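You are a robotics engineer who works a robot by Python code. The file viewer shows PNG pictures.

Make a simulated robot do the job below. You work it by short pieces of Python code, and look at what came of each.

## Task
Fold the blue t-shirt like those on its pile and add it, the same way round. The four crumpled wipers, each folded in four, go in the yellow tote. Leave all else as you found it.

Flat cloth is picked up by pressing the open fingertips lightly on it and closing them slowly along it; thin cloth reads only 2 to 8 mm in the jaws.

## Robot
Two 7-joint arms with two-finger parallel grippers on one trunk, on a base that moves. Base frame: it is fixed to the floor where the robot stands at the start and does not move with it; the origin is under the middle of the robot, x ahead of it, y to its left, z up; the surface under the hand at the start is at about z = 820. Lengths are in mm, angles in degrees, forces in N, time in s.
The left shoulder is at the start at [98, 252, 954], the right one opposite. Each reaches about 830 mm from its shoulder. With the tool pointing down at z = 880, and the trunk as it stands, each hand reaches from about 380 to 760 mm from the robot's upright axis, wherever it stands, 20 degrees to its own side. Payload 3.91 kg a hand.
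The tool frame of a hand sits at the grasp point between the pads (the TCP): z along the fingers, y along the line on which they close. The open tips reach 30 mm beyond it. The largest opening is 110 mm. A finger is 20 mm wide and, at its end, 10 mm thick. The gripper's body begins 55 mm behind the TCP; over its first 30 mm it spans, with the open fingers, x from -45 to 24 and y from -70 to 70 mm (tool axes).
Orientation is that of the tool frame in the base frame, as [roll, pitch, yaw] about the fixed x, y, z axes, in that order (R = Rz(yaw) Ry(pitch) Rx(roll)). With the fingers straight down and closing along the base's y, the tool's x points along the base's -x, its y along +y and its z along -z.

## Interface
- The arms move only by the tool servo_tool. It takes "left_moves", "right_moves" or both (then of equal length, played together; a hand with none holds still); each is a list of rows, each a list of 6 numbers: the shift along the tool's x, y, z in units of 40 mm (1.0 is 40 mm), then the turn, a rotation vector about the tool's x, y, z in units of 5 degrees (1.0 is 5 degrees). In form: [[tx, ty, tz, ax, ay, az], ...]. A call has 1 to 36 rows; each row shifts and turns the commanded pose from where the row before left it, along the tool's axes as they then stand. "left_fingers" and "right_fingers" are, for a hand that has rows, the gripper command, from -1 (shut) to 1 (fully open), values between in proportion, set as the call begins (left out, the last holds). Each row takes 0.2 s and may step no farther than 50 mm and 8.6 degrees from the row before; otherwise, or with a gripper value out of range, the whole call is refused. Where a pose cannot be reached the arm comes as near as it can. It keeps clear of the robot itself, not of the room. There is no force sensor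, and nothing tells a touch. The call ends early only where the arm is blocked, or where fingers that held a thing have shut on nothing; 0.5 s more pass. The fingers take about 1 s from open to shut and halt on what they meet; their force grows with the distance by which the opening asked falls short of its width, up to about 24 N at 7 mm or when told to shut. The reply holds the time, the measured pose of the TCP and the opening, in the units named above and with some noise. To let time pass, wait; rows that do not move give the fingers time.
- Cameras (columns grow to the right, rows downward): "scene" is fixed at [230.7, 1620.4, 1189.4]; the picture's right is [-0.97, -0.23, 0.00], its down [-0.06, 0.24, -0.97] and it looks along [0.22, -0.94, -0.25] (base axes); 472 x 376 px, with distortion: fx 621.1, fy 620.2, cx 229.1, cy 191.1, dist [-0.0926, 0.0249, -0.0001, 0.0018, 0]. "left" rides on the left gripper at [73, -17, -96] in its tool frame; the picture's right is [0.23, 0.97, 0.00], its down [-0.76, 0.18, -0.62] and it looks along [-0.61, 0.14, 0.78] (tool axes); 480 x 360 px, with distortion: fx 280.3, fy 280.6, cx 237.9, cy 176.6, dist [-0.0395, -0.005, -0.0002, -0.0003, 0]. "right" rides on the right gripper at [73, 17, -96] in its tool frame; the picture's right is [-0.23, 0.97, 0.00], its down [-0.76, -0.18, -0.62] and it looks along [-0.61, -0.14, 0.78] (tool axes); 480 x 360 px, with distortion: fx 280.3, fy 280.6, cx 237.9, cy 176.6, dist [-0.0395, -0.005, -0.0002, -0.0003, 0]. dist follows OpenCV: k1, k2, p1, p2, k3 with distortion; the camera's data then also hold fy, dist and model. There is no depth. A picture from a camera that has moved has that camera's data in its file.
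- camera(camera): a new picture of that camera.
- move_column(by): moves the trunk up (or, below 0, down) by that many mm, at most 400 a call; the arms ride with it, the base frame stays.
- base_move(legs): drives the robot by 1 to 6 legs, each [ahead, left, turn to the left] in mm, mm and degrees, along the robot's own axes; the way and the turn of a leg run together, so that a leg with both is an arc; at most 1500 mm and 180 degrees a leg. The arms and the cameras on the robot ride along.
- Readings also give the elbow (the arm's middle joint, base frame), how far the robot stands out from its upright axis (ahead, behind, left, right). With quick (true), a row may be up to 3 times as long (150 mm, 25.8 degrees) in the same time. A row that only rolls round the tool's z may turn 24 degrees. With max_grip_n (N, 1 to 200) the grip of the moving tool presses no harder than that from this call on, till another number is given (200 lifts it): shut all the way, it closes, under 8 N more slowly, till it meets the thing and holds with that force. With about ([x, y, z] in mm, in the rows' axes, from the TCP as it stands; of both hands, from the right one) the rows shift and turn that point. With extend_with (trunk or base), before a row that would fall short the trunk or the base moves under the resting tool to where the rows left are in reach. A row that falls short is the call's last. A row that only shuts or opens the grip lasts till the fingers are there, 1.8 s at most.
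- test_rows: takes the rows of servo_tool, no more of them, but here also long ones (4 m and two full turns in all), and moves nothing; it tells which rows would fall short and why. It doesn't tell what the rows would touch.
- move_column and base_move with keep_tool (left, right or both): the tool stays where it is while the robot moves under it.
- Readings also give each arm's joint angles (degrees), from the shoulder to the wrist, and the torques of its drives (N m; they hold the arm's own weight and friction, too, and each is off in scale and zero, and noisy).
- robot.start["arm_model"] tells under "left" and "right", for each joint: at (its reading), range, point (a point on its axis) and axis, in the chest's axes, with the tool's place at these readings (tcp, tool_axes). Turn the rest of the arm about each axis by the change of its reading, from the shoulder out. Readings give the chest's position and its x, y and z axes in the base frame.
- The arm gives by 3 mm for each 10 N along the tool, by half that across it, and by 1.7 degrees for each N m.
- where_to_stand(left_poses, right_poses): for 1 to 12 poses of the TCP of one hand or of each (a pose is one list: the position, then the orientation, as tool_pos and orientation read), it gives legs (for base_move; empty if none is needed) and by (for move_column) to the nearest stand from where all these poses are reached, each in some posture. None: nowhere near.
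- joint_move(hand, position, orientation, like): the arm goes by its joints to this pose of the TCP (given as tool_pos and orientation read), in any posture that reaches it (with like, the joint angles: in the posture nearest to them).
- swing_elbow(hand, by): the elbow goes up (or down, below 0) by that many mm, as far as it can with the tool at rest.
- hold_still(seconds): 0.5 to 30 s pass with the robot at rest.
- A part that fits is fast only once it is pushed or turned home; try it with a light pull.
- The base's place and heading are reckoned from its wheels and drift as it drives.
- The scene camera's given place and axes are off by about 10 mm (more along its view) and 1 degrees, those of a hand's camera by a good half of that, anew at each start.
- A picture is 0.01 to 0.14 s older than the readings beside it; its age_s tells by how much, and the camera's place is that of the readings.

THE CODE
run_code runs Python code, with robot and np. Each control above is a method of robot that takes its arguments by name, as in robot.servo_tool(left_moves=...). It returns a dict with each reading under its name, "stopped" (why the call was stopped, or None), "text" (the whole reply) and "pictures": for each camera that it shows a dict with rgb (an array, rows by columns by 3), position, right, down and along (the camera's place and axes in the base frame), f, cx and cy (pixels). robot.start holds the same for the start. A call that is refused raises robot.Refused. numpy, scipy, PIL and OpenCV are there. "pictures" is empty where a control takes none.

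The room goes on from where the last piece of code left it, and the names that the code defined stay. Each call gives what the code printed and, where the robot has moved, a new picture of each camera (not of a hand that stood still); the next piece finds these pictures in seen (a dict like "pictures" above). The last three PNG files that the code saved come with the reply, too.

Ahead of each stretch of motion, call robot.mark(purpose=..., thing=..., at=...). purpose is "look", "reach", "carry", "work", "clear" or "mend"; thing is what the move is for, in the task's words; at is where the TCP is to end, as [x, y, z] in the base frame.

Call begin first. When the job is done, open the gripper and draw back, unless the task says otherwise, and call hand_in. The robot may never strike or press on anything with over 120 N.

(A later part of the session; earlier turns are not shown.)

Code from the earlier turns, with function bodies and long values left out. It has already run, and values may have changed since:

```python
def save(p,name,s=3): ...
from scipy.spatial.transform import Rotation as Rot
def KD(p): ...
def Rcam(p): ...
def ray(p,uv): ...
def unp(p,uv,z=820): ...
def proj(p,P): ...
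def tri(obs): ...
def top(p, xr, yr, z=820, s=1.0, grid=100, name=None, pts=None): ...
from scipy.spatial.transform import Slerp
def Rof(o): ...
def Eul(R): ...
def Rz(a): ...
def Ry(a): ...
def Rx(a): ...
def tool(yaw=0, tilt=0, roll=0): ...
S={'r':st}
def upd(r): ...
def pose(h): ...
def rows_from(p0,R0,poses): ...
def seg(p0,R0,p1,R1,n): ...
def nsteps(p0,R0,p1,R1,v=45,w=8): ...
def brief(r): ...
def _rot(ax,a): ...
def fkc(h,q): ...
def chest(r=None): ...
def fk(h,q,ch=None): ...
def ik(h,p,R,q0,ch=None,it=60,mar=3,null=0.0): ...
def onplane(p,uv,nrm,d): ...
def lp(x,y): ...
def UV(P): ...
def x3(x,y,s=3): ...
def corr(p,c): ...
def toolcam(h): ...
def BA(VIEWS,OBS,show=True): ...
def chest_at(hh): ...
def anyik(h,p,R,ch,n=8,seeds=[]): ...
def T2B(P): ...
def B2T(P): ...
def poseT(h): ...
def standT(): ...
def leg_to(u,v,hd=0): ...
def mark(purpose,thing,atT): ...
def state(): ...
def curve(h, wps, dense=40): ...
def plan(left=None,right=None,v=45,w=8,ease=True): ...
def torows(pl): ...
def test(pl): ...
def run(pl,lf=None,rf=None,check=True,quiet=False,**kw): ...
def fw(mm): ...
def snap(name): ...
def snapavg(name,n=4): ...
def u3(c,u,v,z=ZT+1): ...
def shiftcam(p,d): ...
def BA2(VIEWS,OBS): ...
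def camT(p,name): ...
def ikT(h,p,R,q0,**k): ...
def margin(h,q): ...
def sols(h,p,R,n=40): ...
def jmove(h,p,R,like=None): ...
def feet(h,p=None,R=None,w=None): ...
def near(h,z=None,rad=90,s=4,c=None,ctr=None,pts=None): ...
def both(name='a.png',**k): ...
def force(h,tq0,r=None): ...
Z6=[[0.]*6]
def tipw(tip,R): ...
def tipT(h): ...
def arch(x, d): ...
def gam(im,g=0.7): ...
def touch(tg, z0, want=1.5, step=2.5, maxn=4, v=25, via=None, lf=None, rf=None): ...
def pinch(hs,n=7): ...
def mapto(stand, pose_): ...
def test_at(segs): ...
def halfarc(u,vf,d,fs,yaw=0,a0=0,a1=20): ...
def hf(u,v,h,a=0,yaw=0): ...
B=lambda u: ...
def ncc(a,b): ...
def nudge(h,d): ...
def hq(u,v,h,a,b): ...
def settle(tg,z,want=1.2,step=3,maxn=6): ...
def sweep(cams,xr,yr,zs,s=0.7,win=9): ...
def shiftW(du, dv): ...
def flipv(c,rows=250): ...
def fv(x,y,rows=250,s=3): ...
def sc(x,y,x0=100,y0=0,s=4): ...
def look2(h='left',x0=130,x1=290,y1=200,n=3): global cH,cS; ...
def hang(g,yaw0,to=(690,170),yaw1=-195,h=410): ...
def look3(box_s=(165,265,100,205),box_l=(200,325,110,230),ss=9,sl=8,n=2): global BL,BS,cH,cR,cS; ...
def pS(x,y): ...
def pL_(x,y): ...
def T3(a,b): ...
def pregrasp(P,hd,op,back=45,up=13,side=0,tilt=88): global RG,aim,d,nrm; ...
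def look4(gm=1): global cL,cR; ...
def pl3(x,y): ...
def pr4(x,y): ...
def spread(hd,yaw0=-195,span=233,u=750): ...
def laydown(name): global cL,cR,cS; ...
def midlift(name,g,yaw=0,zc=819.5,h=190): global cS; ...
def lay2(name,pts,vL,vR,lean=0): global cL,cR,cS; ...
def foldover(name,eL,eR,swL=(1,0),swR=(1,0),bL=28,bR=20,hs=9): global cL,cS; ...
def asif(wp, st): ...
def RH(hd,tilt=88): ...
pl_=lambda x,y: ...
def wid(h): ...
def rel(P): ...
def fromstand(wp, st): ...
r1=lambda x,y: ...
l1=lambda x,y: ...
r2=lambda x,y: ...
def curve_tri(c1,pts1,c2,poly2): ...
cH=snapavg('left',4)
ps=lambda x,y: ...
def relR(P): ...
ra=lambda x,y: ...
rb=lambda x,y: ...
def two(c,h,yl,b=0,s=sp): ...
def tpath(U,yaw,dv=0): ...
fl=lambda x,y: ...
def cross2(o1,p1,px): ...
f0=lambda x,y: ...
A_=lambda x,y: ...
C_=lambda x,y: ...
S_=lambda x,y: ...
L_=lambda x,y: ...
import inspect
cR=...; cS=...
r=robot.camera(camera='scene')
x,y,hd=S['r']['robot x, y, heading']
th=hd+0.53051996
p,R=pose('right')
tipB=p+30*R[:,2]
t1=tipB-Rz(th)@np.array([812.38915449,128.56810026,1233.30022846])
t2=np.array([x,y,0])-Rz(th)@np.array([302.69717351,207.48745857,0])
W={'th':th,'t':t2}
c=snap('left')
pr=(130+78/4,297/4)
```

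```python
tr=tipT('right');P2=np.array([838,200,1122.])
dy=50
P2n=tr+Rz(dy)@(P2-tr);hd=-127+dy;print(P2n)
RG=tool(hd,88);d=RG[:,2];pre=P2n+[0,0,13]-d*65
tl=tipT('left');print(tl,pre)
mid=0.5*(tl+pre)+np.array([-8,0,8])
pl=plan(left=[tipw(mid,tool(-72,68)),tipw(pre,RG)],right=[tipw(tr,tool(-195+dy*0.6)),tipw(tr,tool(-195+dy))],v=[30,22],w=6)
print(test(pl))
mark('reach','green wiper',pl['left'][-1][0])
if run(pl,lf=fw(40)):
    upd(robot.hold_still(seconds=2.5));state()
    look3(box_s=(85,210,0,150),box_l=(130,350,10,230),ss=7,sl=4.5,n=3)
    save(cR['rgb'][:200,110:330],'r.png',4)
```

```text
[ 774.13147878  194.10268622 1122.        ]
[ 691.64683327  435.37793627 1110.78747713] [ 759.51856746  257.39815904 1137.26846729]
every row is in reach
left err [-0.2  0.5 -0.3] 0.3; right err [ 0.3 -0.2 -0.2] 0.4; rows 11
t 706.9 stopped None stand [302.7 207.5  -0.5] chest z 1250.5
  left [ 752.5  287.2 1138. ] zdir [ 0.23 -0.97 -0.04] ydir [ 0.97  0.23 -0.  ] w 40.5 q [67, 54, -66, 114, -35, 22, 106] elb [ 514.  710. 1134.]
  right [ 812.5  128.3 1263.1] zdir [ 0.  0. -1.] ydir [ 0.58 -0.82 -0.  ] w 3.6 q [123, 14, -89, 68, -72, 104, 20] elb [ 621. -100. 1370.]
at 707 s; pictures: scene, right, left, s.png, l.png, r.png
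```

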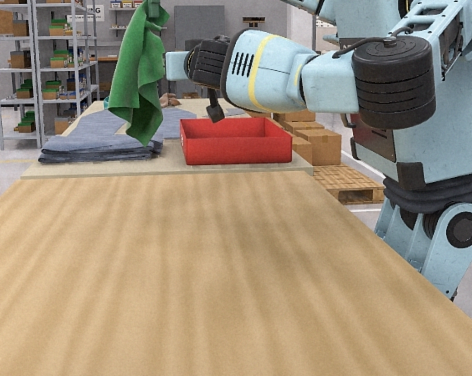

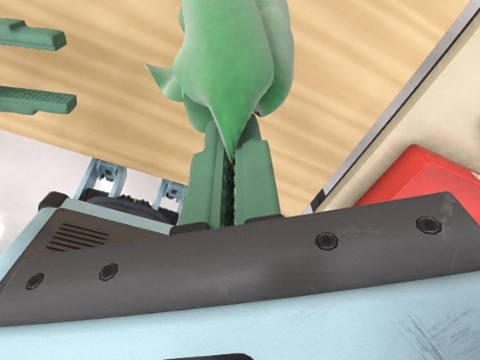

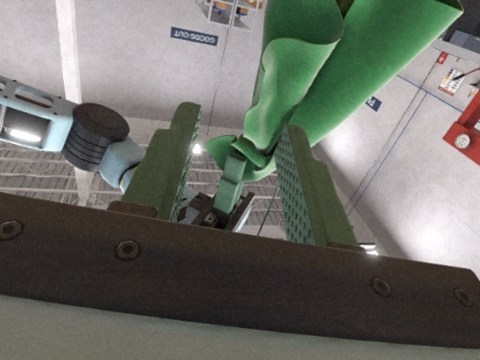

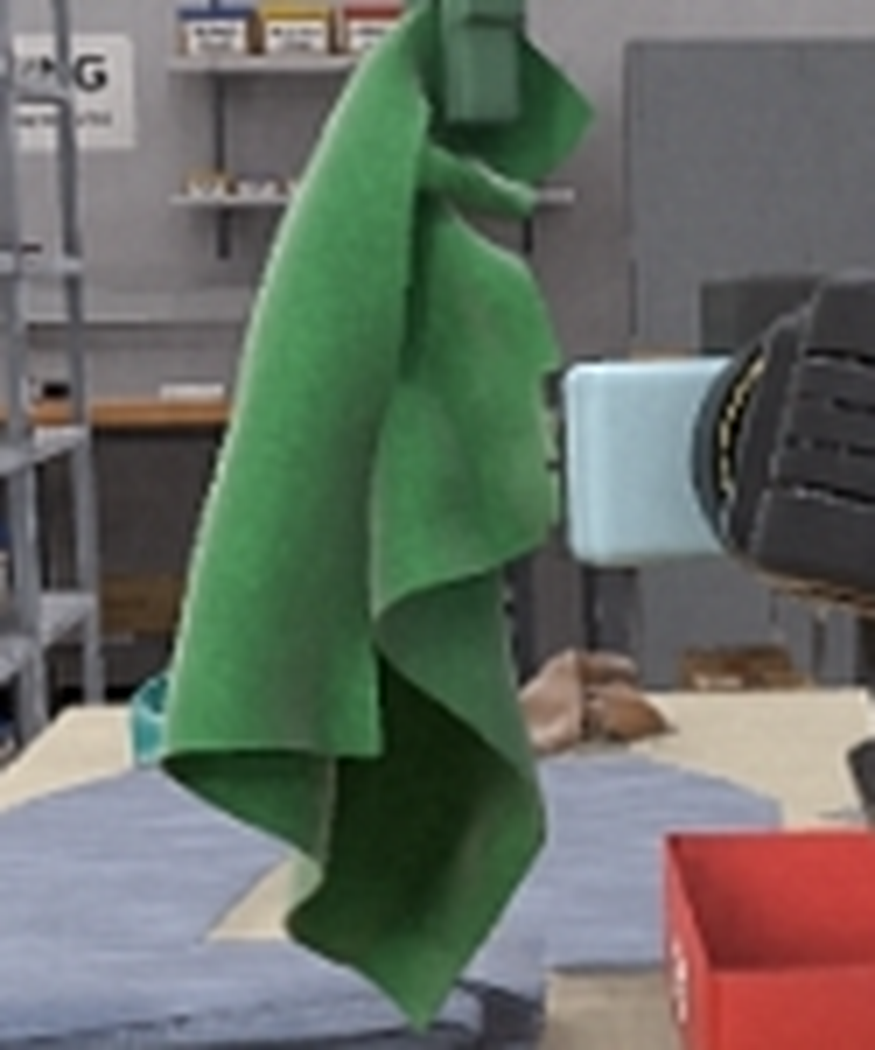

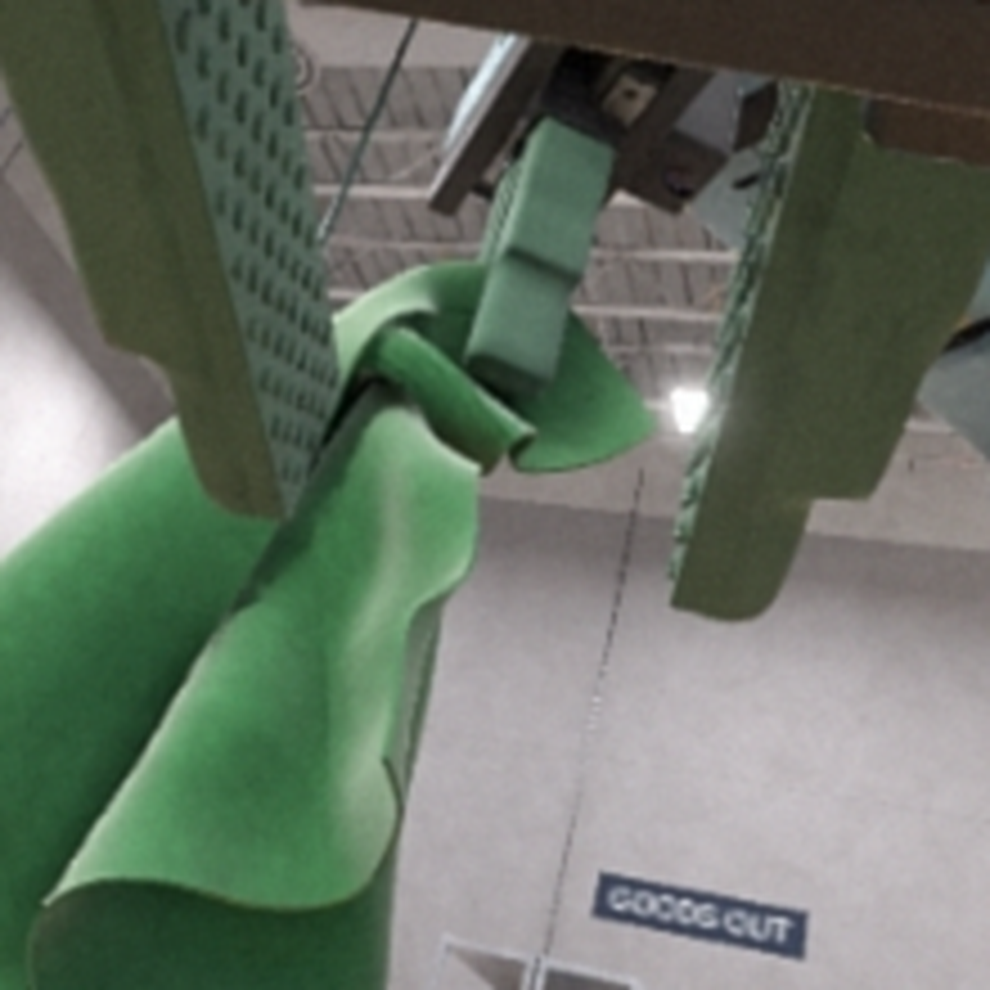

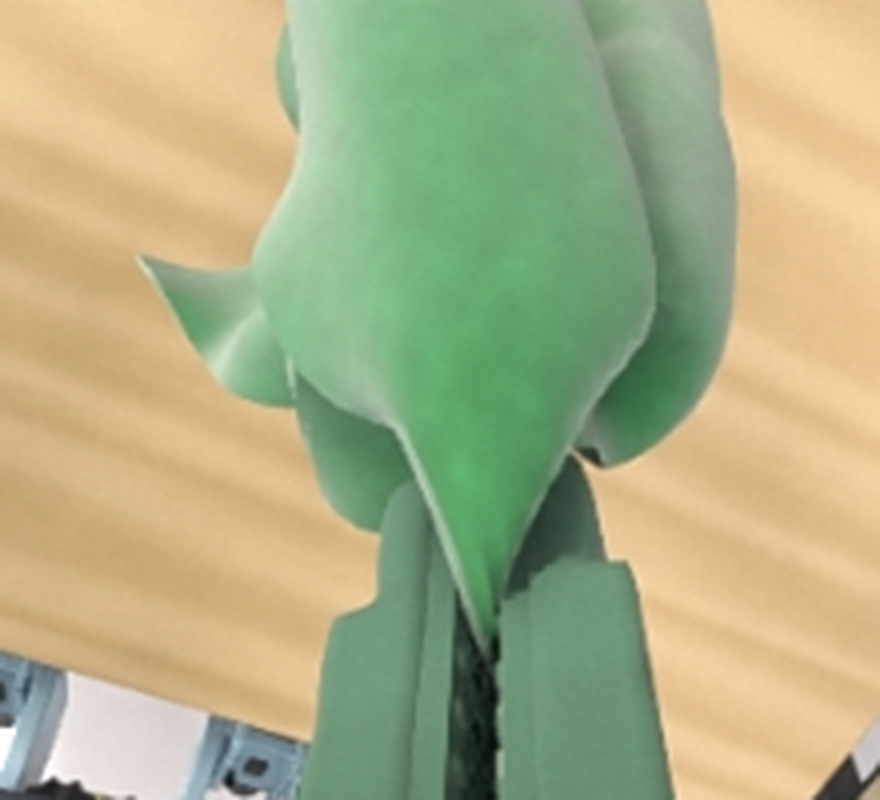

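```python
pT,RT=poseT('left');tp=tipT('left')
pr=lambda x,y:sc(x,y,110,0,4)
P,e=tri([(cH,pL_(388,760)),(cR,pr(139,256))]);print(P.round(1),e,rel(P),proj(cS,P)*7-[85*7,0])
P2=P
for a,b in (((410,615),(225,385)),((478,475),(290,405))):
    P,e=tri([(cH,pL_(*a)),(cR,pr(*b))]);print(P.round(1),e,rel(P))
for a,b in (((550,530),(398,825)),((375,620),(45,910)),((555,365),(478,545)),((525,262),(478,472))):
    P=T3(a,b);print(rel(P))
for q in feet('left'):print(q)
print(proj(cR,[tp+RT[:,1]*20,tp-RT[:,1]*20]))
```

```text
[ 785.8  199.6 1122.5] [array([ 0.7, -0. ]), array([0. , 0.6])] ahead 63 side(+far) 13 up -12 [[547.22573752 507.82171068]]
[ 791.   174.4 1157.5] [array([-10.1,   1.7]), array([  1. , -11.2])] ahead 88 side(+far) 12 up 24
[ 799.5  159.3 1192.3] [array([-0.1,  0. ]), array([ 0. , -0.1])] ahead 103 side(+far) 16 up 59
(550, 530) (398, 825) [ 786.  187. 1117.] [array([ 0. , -0.1]), array([ 0.2, -0.2])] dist 133.0 right cam [[160.  68.]]
ahead 76 side(+far) 10 up -17
(375, 620) (45, 910) [ 836.  191. 1093.] [array([ 0.1, -0.3]), array([ 0.6, -0.9])] dist 155.0 right cam [[177.   1.]]
ahead 85 side(+far) 59 up -41
(555, 365) (478, 545) [ 784.  191. 1163.] [array([-0.2,  0.1]), array([-0.5,  0.2])] dist 98.0 right cam [[142.  88.]]
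ahead 70 side(+far) 8 up 28
(525, 262) (478, 472) [ 794.  169. 1190.] [array([-1.2,  1. ]), array([-3.2,  1.5])] dist 62.0 right cam [[166. 102.]]
ahead 93 side(+far) 13 up 56
[ 739.71681673  253.00609834 1146.94698811]
[ 729.9799468   250.72733928 1146.97191143]
[ 739.50169533  253.70668904 1126.96042023]
[ 729.7648254   251.42792999 1126.98534356]
[ 779.15113995  262.23507249 1146.84604864]
[ 788.88800988  264.51383154 1146.82112532]
[ 778.93601854  262.9356632  1126.85948077]
[ 788.67288847  265.21442225 1126.83455744]
[[57.48701978 48.03480055]
 [67.16480166 96.76866223]]
at 707 s; pictures: none, as the robot has not moved
```

```python
aim=tp+RT[:,2]*90+RT[:,1]*9-RT[:,0]*1
pl=plan(left=[tipw(tp+RT[:,2]*45+RT[:,1]*8,RG),tipw(aim,RG)],v=[20,14])
mark('reach','green wiper',pl['left'][-1][0])
run(pl,lf=fw(32));state()
look3(box_s=(85,210,0,150),box_l=(130,350,10,230),ss=7,sl=4.5,n=2)
save(cR['rgb'][:200,90:310],'r.png',4)
```

```text
left err [-0.1 -0.7 -0.1] 0.4; rows 7
t 708.7 stopped None stand [302.7 207.5  -0.5] chest z 1250.5
  left [ 781.8  200.9 1135.5] zdir [ 0.22 -0.98 -0.03] ydir [0.98 0.22 0.  ] w 31.5 q [75, 39, -75, 105, -39, 15, 110] elb [ 575.  647. 1133.]
  right [ 812.5  128.4 1263.2] zdir [ 0.  0. -1.] ydir [ 0.58 -0.82 -0.  ] w 3.6 q [123, 14, -89, 68, -72, 104, 20] elb [ 621. -100. 1370.]
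at 709 s; pictures: scene, left, s.png, l.png, r.png
```

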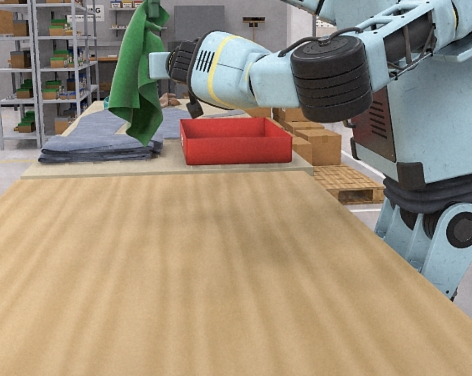

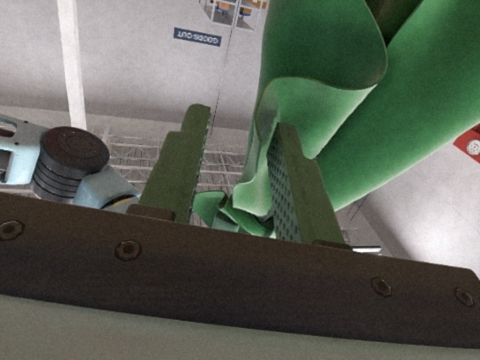

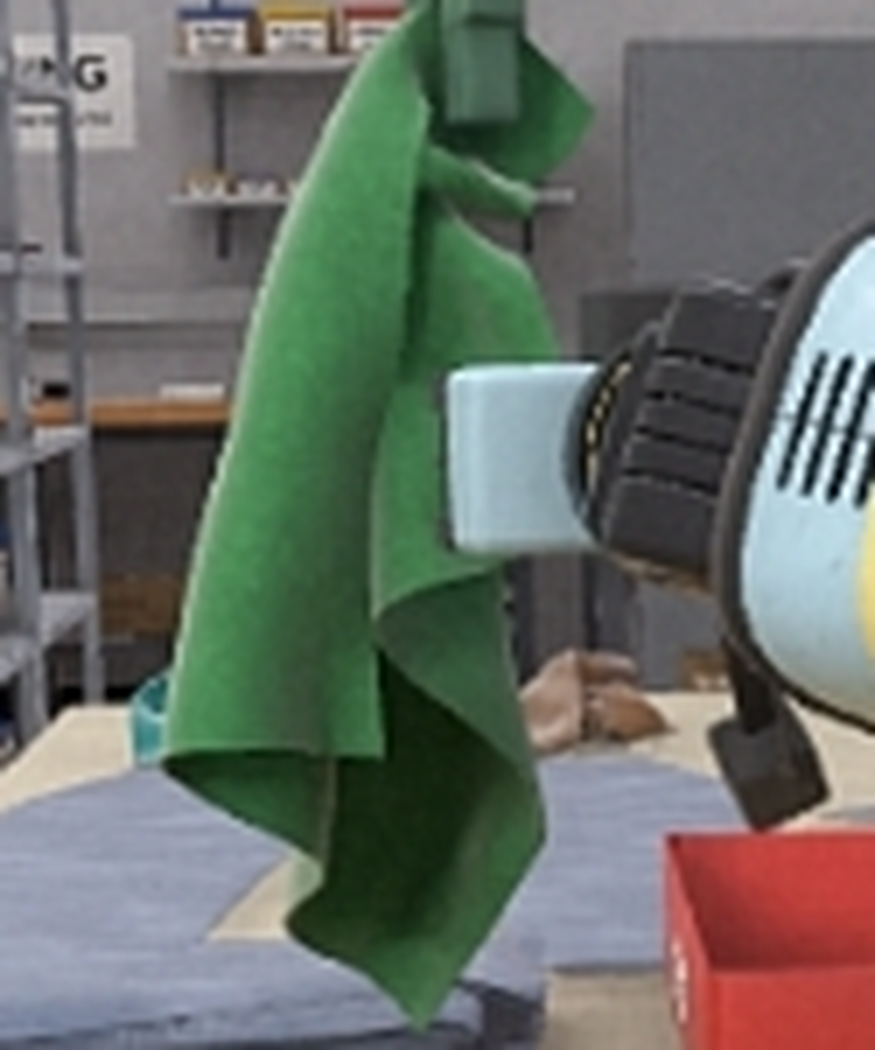

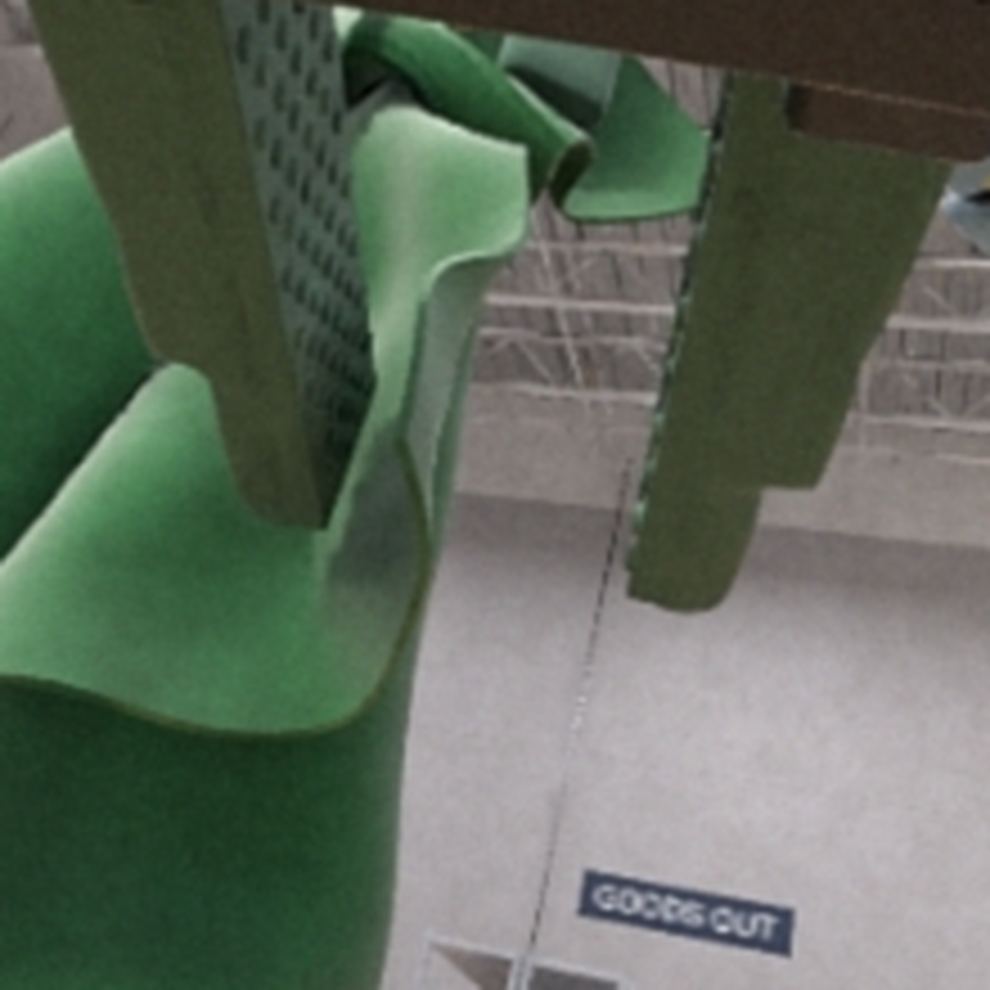

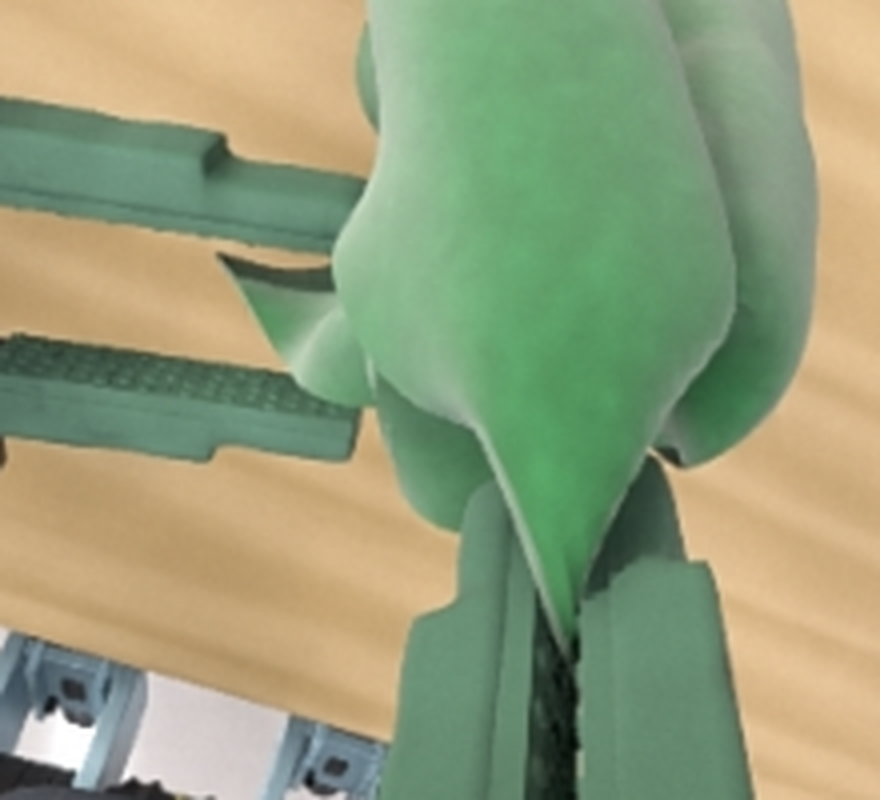

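```python
pinch(['left'],200)
tl=tipT('left');tr=tipT('right');print(tl,tr,np.linalg.norm(tl-tr))
L=[tipw([795,215,1170],tool(-82,62)),tipw([800,265,1215],tool(-87,36)),tipw([800,300,1235],tool(-90,18))]
R=[tipw([810,125,1233],tool(-128)),tipw([805,155,1233],Rx(8)@tool(-110)),tipw([800,185,1233],Rx(15)@tool(-95))]
pl=plan(left=L,right=R,v=24)
print(test(pl));print([np.linalg.norm(a[0]+30*a[1][:,2]-b[0]-30*b[1][:,2]).round(0) for a,b in zip(pl['left'],pl['right'])])
cH=snapavg('left',1);save(flipv(cH)[10:230,130:350],'l.png',4)
```

```text
pinch {'left': 2.1} None 709.6
[ 788.31546286  171.70735592 1134.56430599] [ 812.51416487  128.35512683 1233.10004569] 110.33714217901115
every row is in reach
[np.float64(109.0), np.float64(108.0), np.float64(108.0), np.float64(111.0), np.float64(112.0), np.float64(111.0), np.float64(111.0), np.float64(113.0), np.float64(115.0), np.float64(115.0)]
at 710 s; pictures: scene, left, l.png
```

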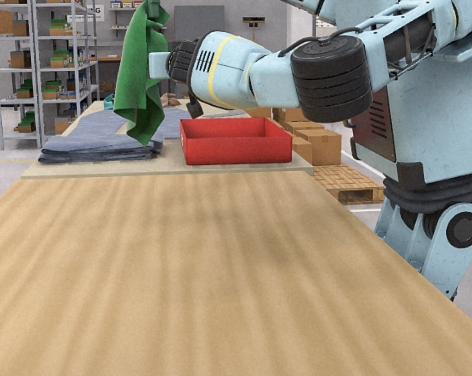

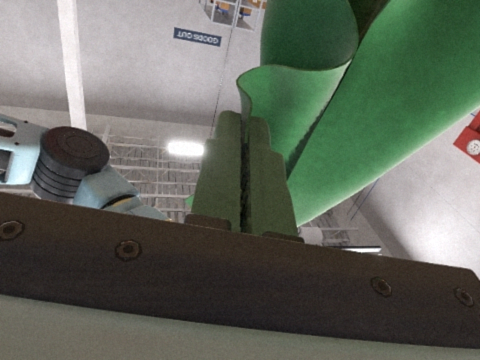

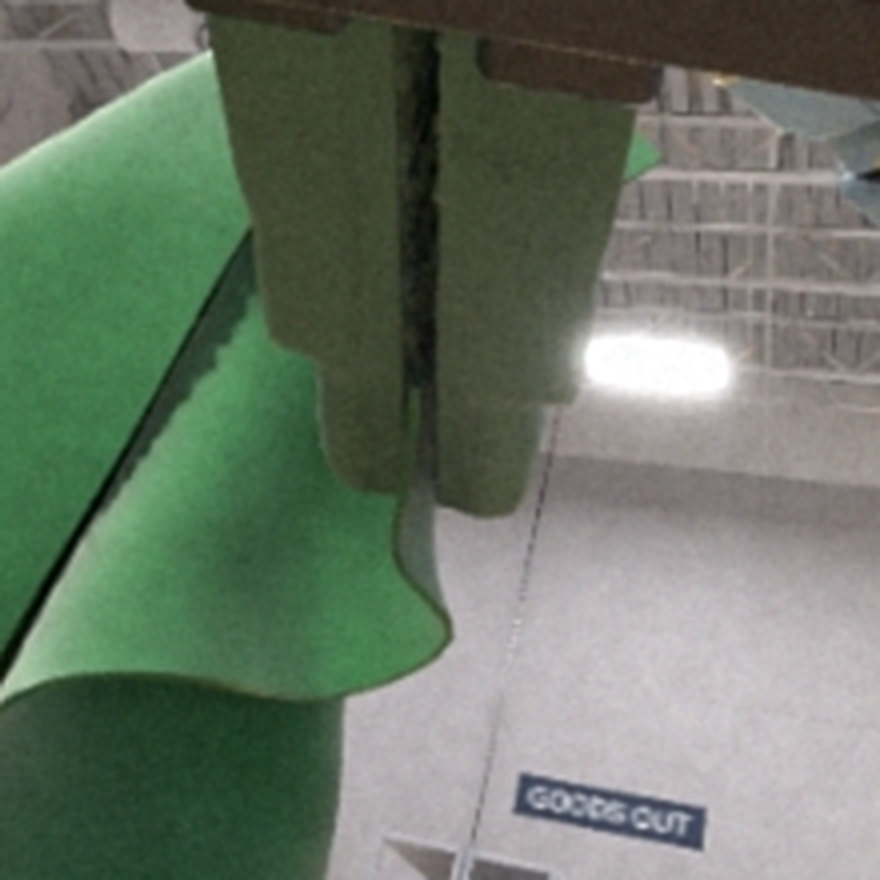

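```python
mark('work','green wiper',pl['left'][-1][0])
run(pl);state()
look3(box_s=(85,210,0,150),box_l=(130,350,10,230),ss=7,sl=4.5,n=2)
save(flipv(cH),'l.png',2.3);save(cR['rgb'][:250],'r.png',2.3)
```

```text
left err [ 0.6 -0.3  0.5] 0.5; right err [-0.5 -0.1 -0.1] 0.3; rows 10
t 713.7 stopped None stand [302.7 207.5  -0.5] chest z 1250.6
  left [ 800.6  309.  1264. ] zdir [-0.   -0.3  -0.95] ydir [ 1.  0. -0.] w 2.1 q [135, 27, -110, 80, -48, 80, 139] elb [ 583.  583. 1414.]
  right [ 799.5  177.1 1261.9] zdir [ 0.    0.26 -0.97] ydir [ 1.   -0.09 -0.02] w 3.3 q [118, 16, -82, 73, -70, 94, -24] elb [ 627. -109. 1349.]
at 716 s; pictures: scene, right, left, s.png, l.png, r.png
```

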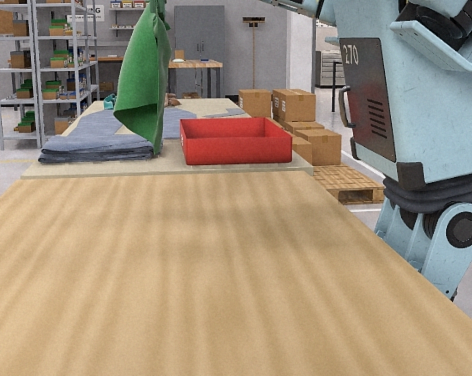

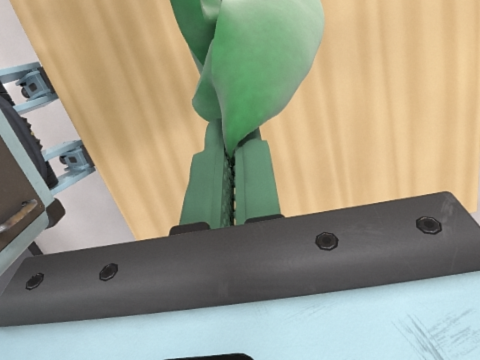

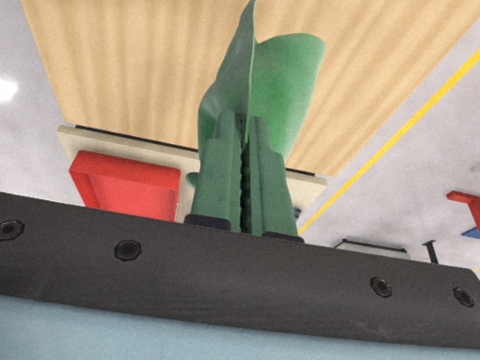

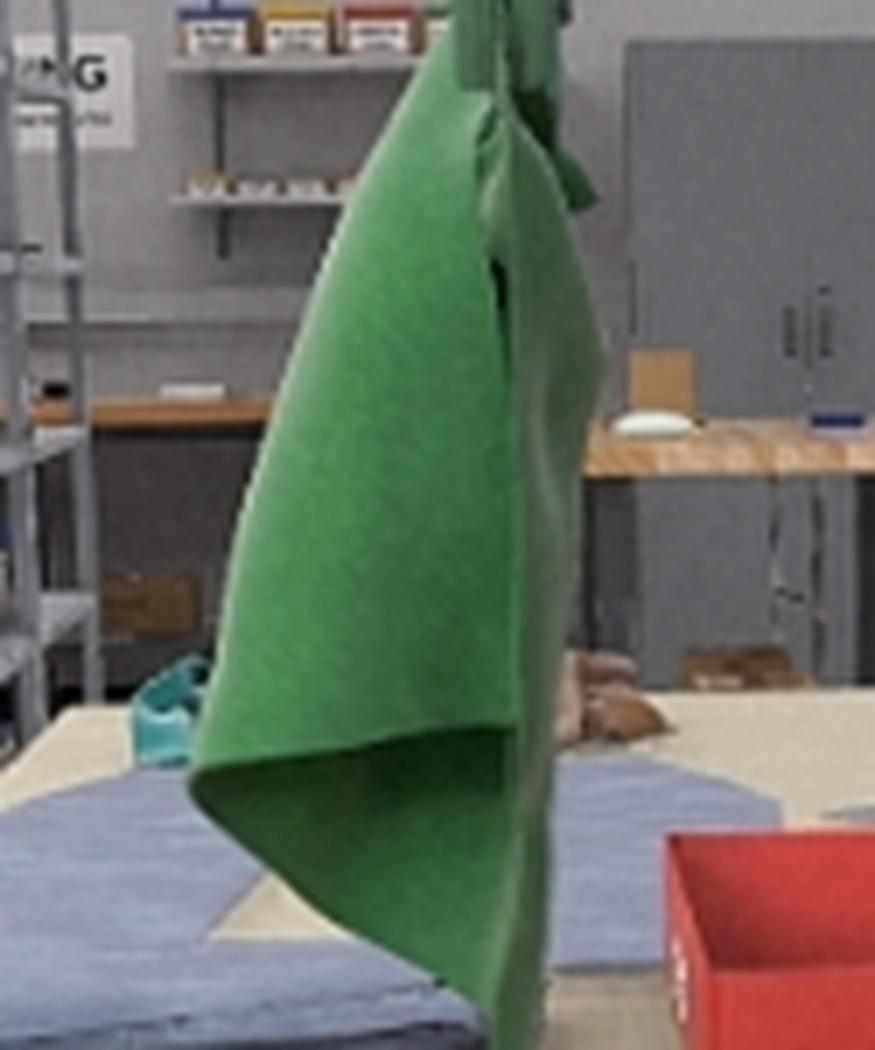

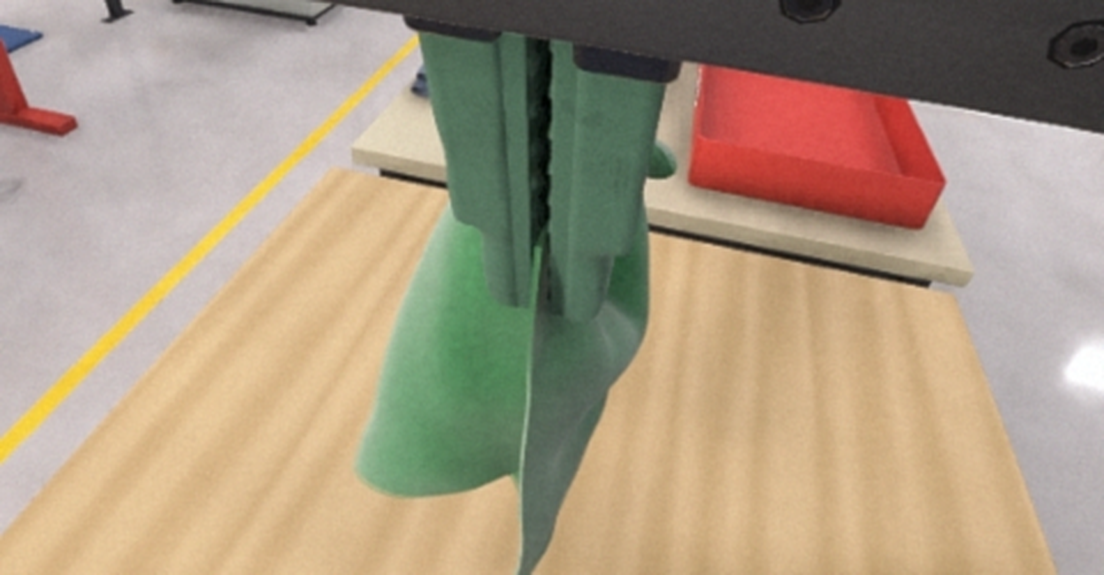

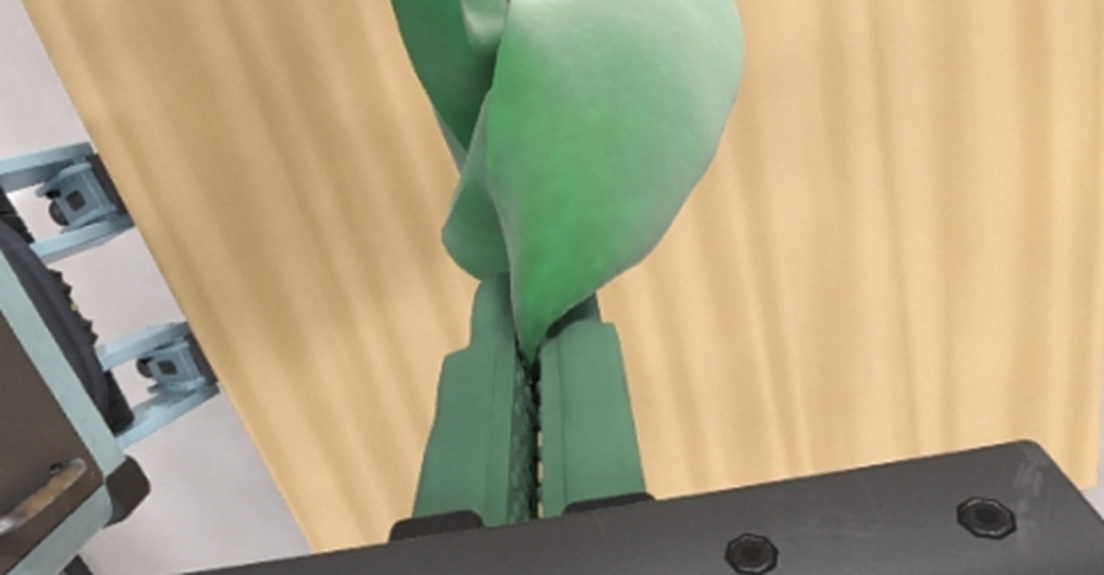

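```python
R=[tipw([797,140,1250],Rx(30)@tool(-95)),tipw([790,75,1200],RH(85,60)),tipw([785,55,1115],RH(85,86))]
L=[tipw([800,305,1245],tool(-90,15)),tipw([800,305,1255],tool(-90,10)),tipw([800,305,1258],tool(-90,5))]
pl=plan(left=L,right=R,v=[22,35,35])
t=test(pl);print(t)
if t.strip()=='every row is in reach':
    mark('clear','green wiper',pl['right'][-1][0])
    upd(robot.servo_tool(right_moves=Z6,right_fingers=fw(40)))
    run(pl);upd(robot.hold_still(seconds=3));state()
    cS=snapavg('scene',3);cR=snapavg('right',3);cL=snapavg('left',2)
    save(cS['rgb'][0:210,85:230],'s.png',5);save(flipv(cR),'r.png',2.4);save(flipv(cL),'l.png',2)
```

```text
every row is in reach
left err [-0.5  0.2  0.5] 0.3; right err [ 1.1 -0.3  0.1] 0.2; rows 11
t 723.0 stopped None stand [302.7 207.5  -0.5] chest z 1250.3
  left [ 799.5  307.6 1288.2] zdir [ 0.01 -0.09 -1.  ] ydir [ 1.   -0.    0.01] w 2.1 q [140, 19, -112, 74, -50, 90, 140] elb [ 582.  541. 1440.]
  right [ 783.4   24.9 1117.2] zdir [ 0.09  0.99 -0.07] ydir [ 1.   -0.09 -0.  ] w 40.5 q [59, 53, -50, 94, -32, 55, -80] elb [ 489. -297. 1115.]
at 725 s; pictures: scene, right, left, s.png, r.png, l.png
```

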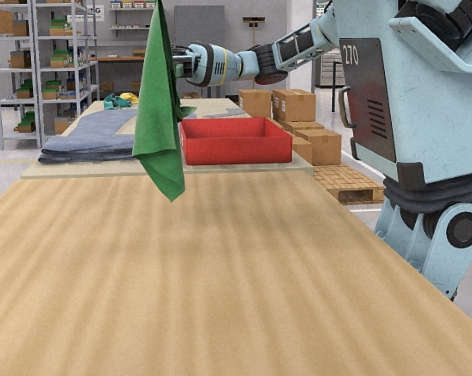

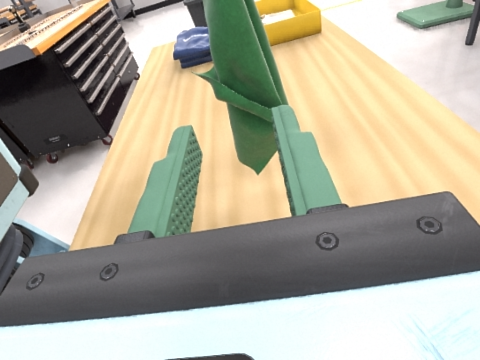

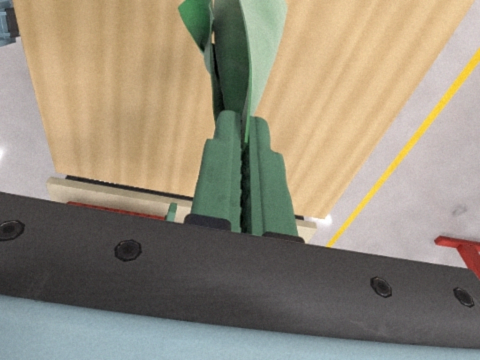

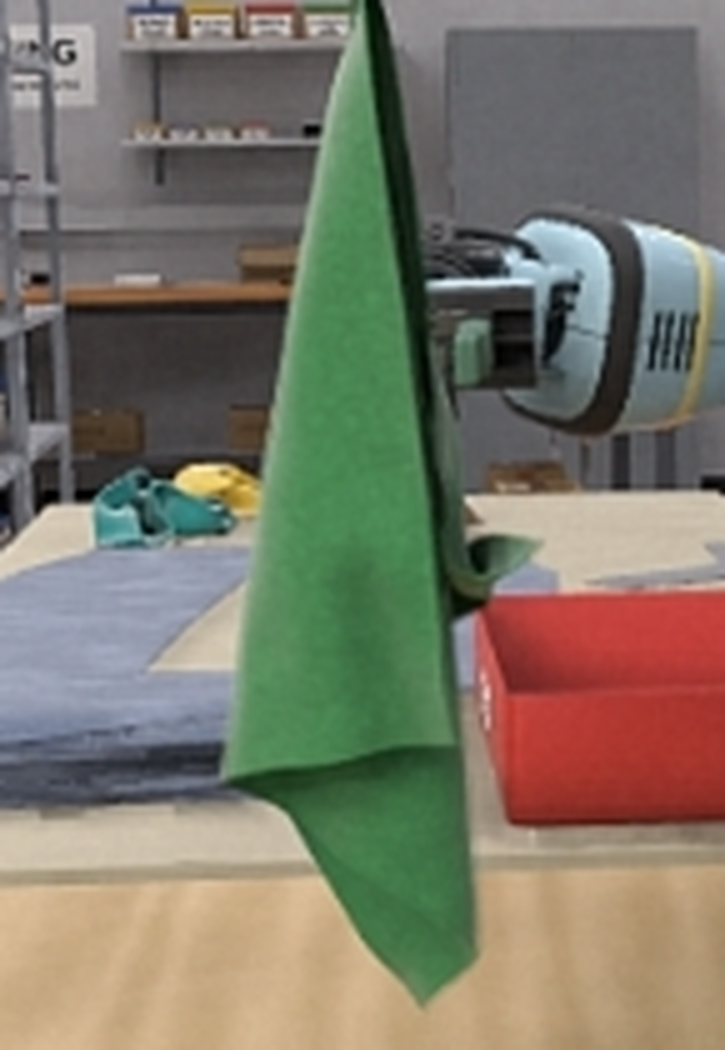

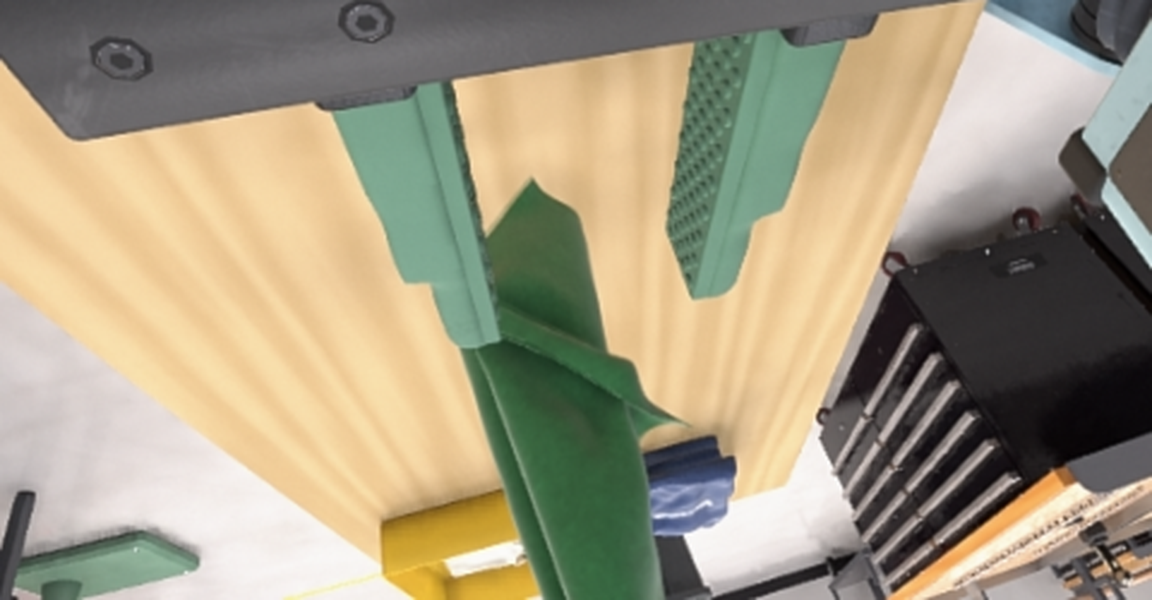

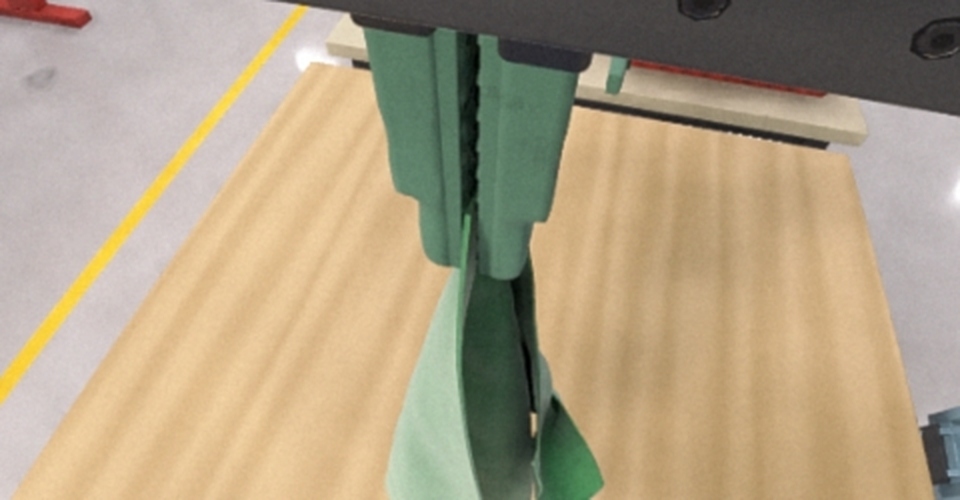

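```python
cS=snapavg('scene',6);cR=snapavg('right',6);cL=snapavg('left',4)
save(gam(cS['rgb'][70:170,150:210],1.3),'s.png',11);save(gam(cR['rgb'][0:180,170:310],1.5),'r.png',6);save(gam(cL['rgb'][0:130,160:300],1.3),'l.png',6)
```

```text
at 725 s; pictures: s.png, r.png, l.png
```

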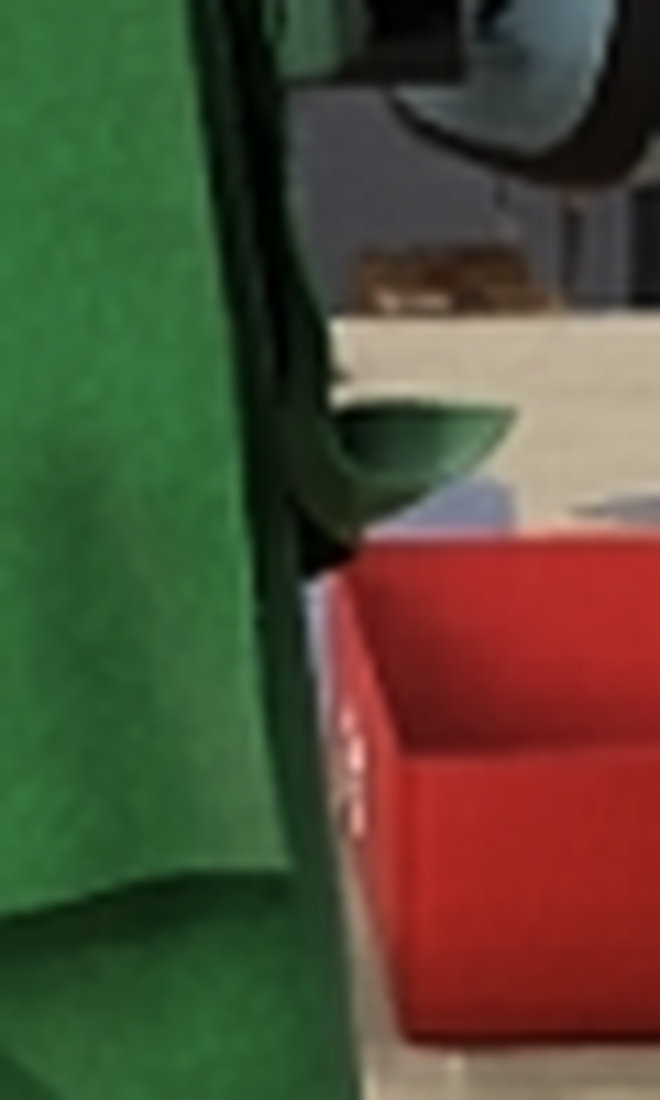

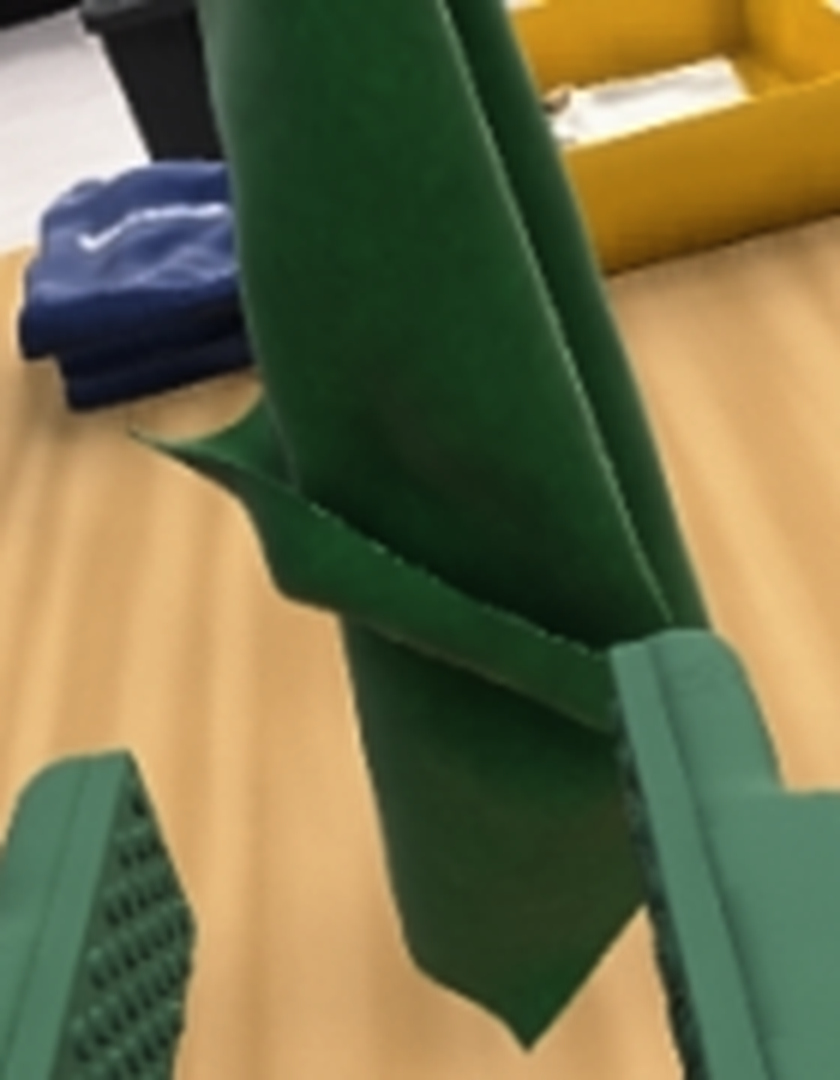

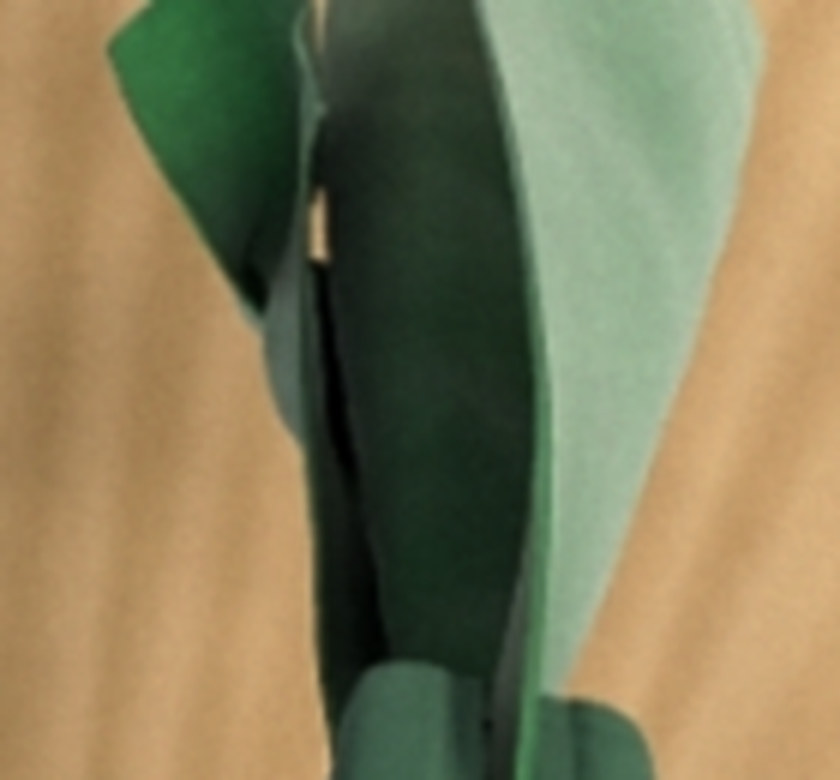

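```python
a=lambda x,y:sc(x,y,150,70,11);b=lambda x,y:sc(x,y,170,0,6);c_=lambda x,y:sc(x,y,160,0,6)
tl=tipT('left');print(tl)
def sh(n,obs):
    P,e=tri(obs);print(n,P.round(0),e,'dist',np.linalg.norm(P-tl).round(0),'S',((proj(cS,P)-[150,70])*11).round(0),'R',((proj(cR,P)-[170,0])*6).round(0),'L',((proj(cL,P)-[160,0])*6).round(0));return P
P4=sh('flap tip',[(cS,a(520,410)),(cR,b(130,432)),(cL,c_(107,50))])
sh('flap tip SL',[(cS,a(520,410)),(cL,c_(107,50))])
sh('flap tip RL',[(cR,b(130,432)),(cL,c_(107,50))])
sh('low',[(cS,sc(425,1008,85,0,5)),(cR,b(530,1052))])
sh('flap low',[(cS,a(358,560)),(cR,b(282,595))])
for z in (1050,1030,1010,990):
    print(z,unp(cL,c_(255,320),z).round(0),unp(cR,b(300,490),z).round(0),unp(cR,b(610,655),z).round(0),unp(cR,b(282,595),z).round(0),unp(cR,b(265,395),z).round(0))
r_=ray(cS,a(292,868))[0];o=cS['position']
for v in (300,330,360):print('P3',(o+r_*(v-o[1])/r_[1]).round(0))
```

```text
[ 799.61171988  304.9695659  1258.31456872]
flap tip [ 732.  305. 1065.] [array([-3. , -0.4]), array([-4.9,  1.8]), array([ 1.6, -1.4])] dist 205.0 S [[482. 401.]] R [[ 98. 440.]] L [[114.  39.]]
flap tip SL [ 728.  303. 1064.] [array([-1. ,  0.2]), array([-2. , -0.5])] dist 207.0 S [[504. 407.]] R [[ 84. 453.]] L [[93. 45.]]
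flap tip RL [ 735.  304. 1066.] [array([-3.1,  0.3]), array([4.3, 0.5])] dist 202.0 S [[464. 392.]] R [[109. 432.]] L [[130.  50.]]
low [786. 279. 880.] [array([-2.9,  0.1]), array([-3.3,  0.7])] dist 379.0 S [[ 184. 1445.]] R [[ 508. 1054.]] L [[447.  34.]]
flap low [ 758.  274. 1035.] [array([-2.8,  0.6]), array([-4.1,  0.3])] dist 230.0 S [[323. 562.]] R [[255. 594.]] L [[265. 214.]]
1050 [ 760.  259. 1050.] [ 773.  287. 1050.] [ 822.  185. 1050.] [ 767.  239. 1050.] [ 767.  349. 1050.]
1030 [ 759.  252. 1030.] [ 770.  335. 1030.] [ 826.  219. 1030.] [ 763.  281. 1030.] [ 764.  406. 1030.]
1010 [ 757.  244. 1010.] [ 767.  384. 1010.] [ 830.  254. 1010.] [ 759.  323. 1010.] [ 760.  464. 1010.]
990 [756. 237. 990.] [764. 433. 990.] [833. 289. 990.] [755. 366. 990.] [757. 521. 990.]
P3 [766. 300. 987.]
P3 [767. 330. 992.]
P3 [768. 360. 997.]
at 725 s; pictures: none, as the robot has not moved
```

```python
Tt=np.array([730,304,1065.]);bis=np.array([0.86,-0.13,-0.5]);nn=np.array([0.5,0.22,0.84])
def frame(z,y):
    z=z/np.linalg.norm(z);y=y-z*(y@z);y/=np.linalg.norm(y);return np.c_[np.cross(y,z),y,z]
pR,RR=poseT('right');tr=tipT('right')
opts={}
for dy,eL in ((32,(860,270,1240)),(25,(880,270,1235)),(35,(850,250,1240)),(32,(830,250,1245))):
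    eL=np.array(eL,float);Tn=eL+Rz(dy)@(Tt-tl);RGr=Rz(dy)@frame(bis,nn);pre=Tn-RGr[:,2]*60
    sl=Slerp([0,1],Rot.from_matrix([RR,RGr]))
    R=[tipw(tr+(pre-tr)*0.45+[-15,-10,10],sl(0.55).as_matrix()),tipw(pre,RGr)]
    L=[tipw(0.5*(tl+eL),tool(-90+dy/2,5)),tipw(eL,tool(-90+dy,5))]
    pl=plan(left=L,right=R,v=[24,20]);opts[dy,eL[0]]=(pl,Tn,RGr)
    print(dy,eL,Tn.round(0),test(pl))
    pl2=plan(left=L+[L[-1]],right=R+[tipw(Tn+RGr[:,2]*28,RGr)],v=24);print('   in:',test(pl2))
```

```text
32 [ 860.  270. 1240.] [ 801.  232. 1047.] every row is in reach
   in: every row is in reach
25 [ 880.  270. 1235.] [ 817.  240. 1042.] every row is in reach
   in: every row is in reach
35 [ 850.  250. 1240.] [ 794.  209. 1047.] every row is in reach
   in: every row is in reach
32 [ 830.  250. 1245.] [ 771.  212. 1052.] every row is in reach
   in: every row is in reach
at 725 s; pictures: scene
```

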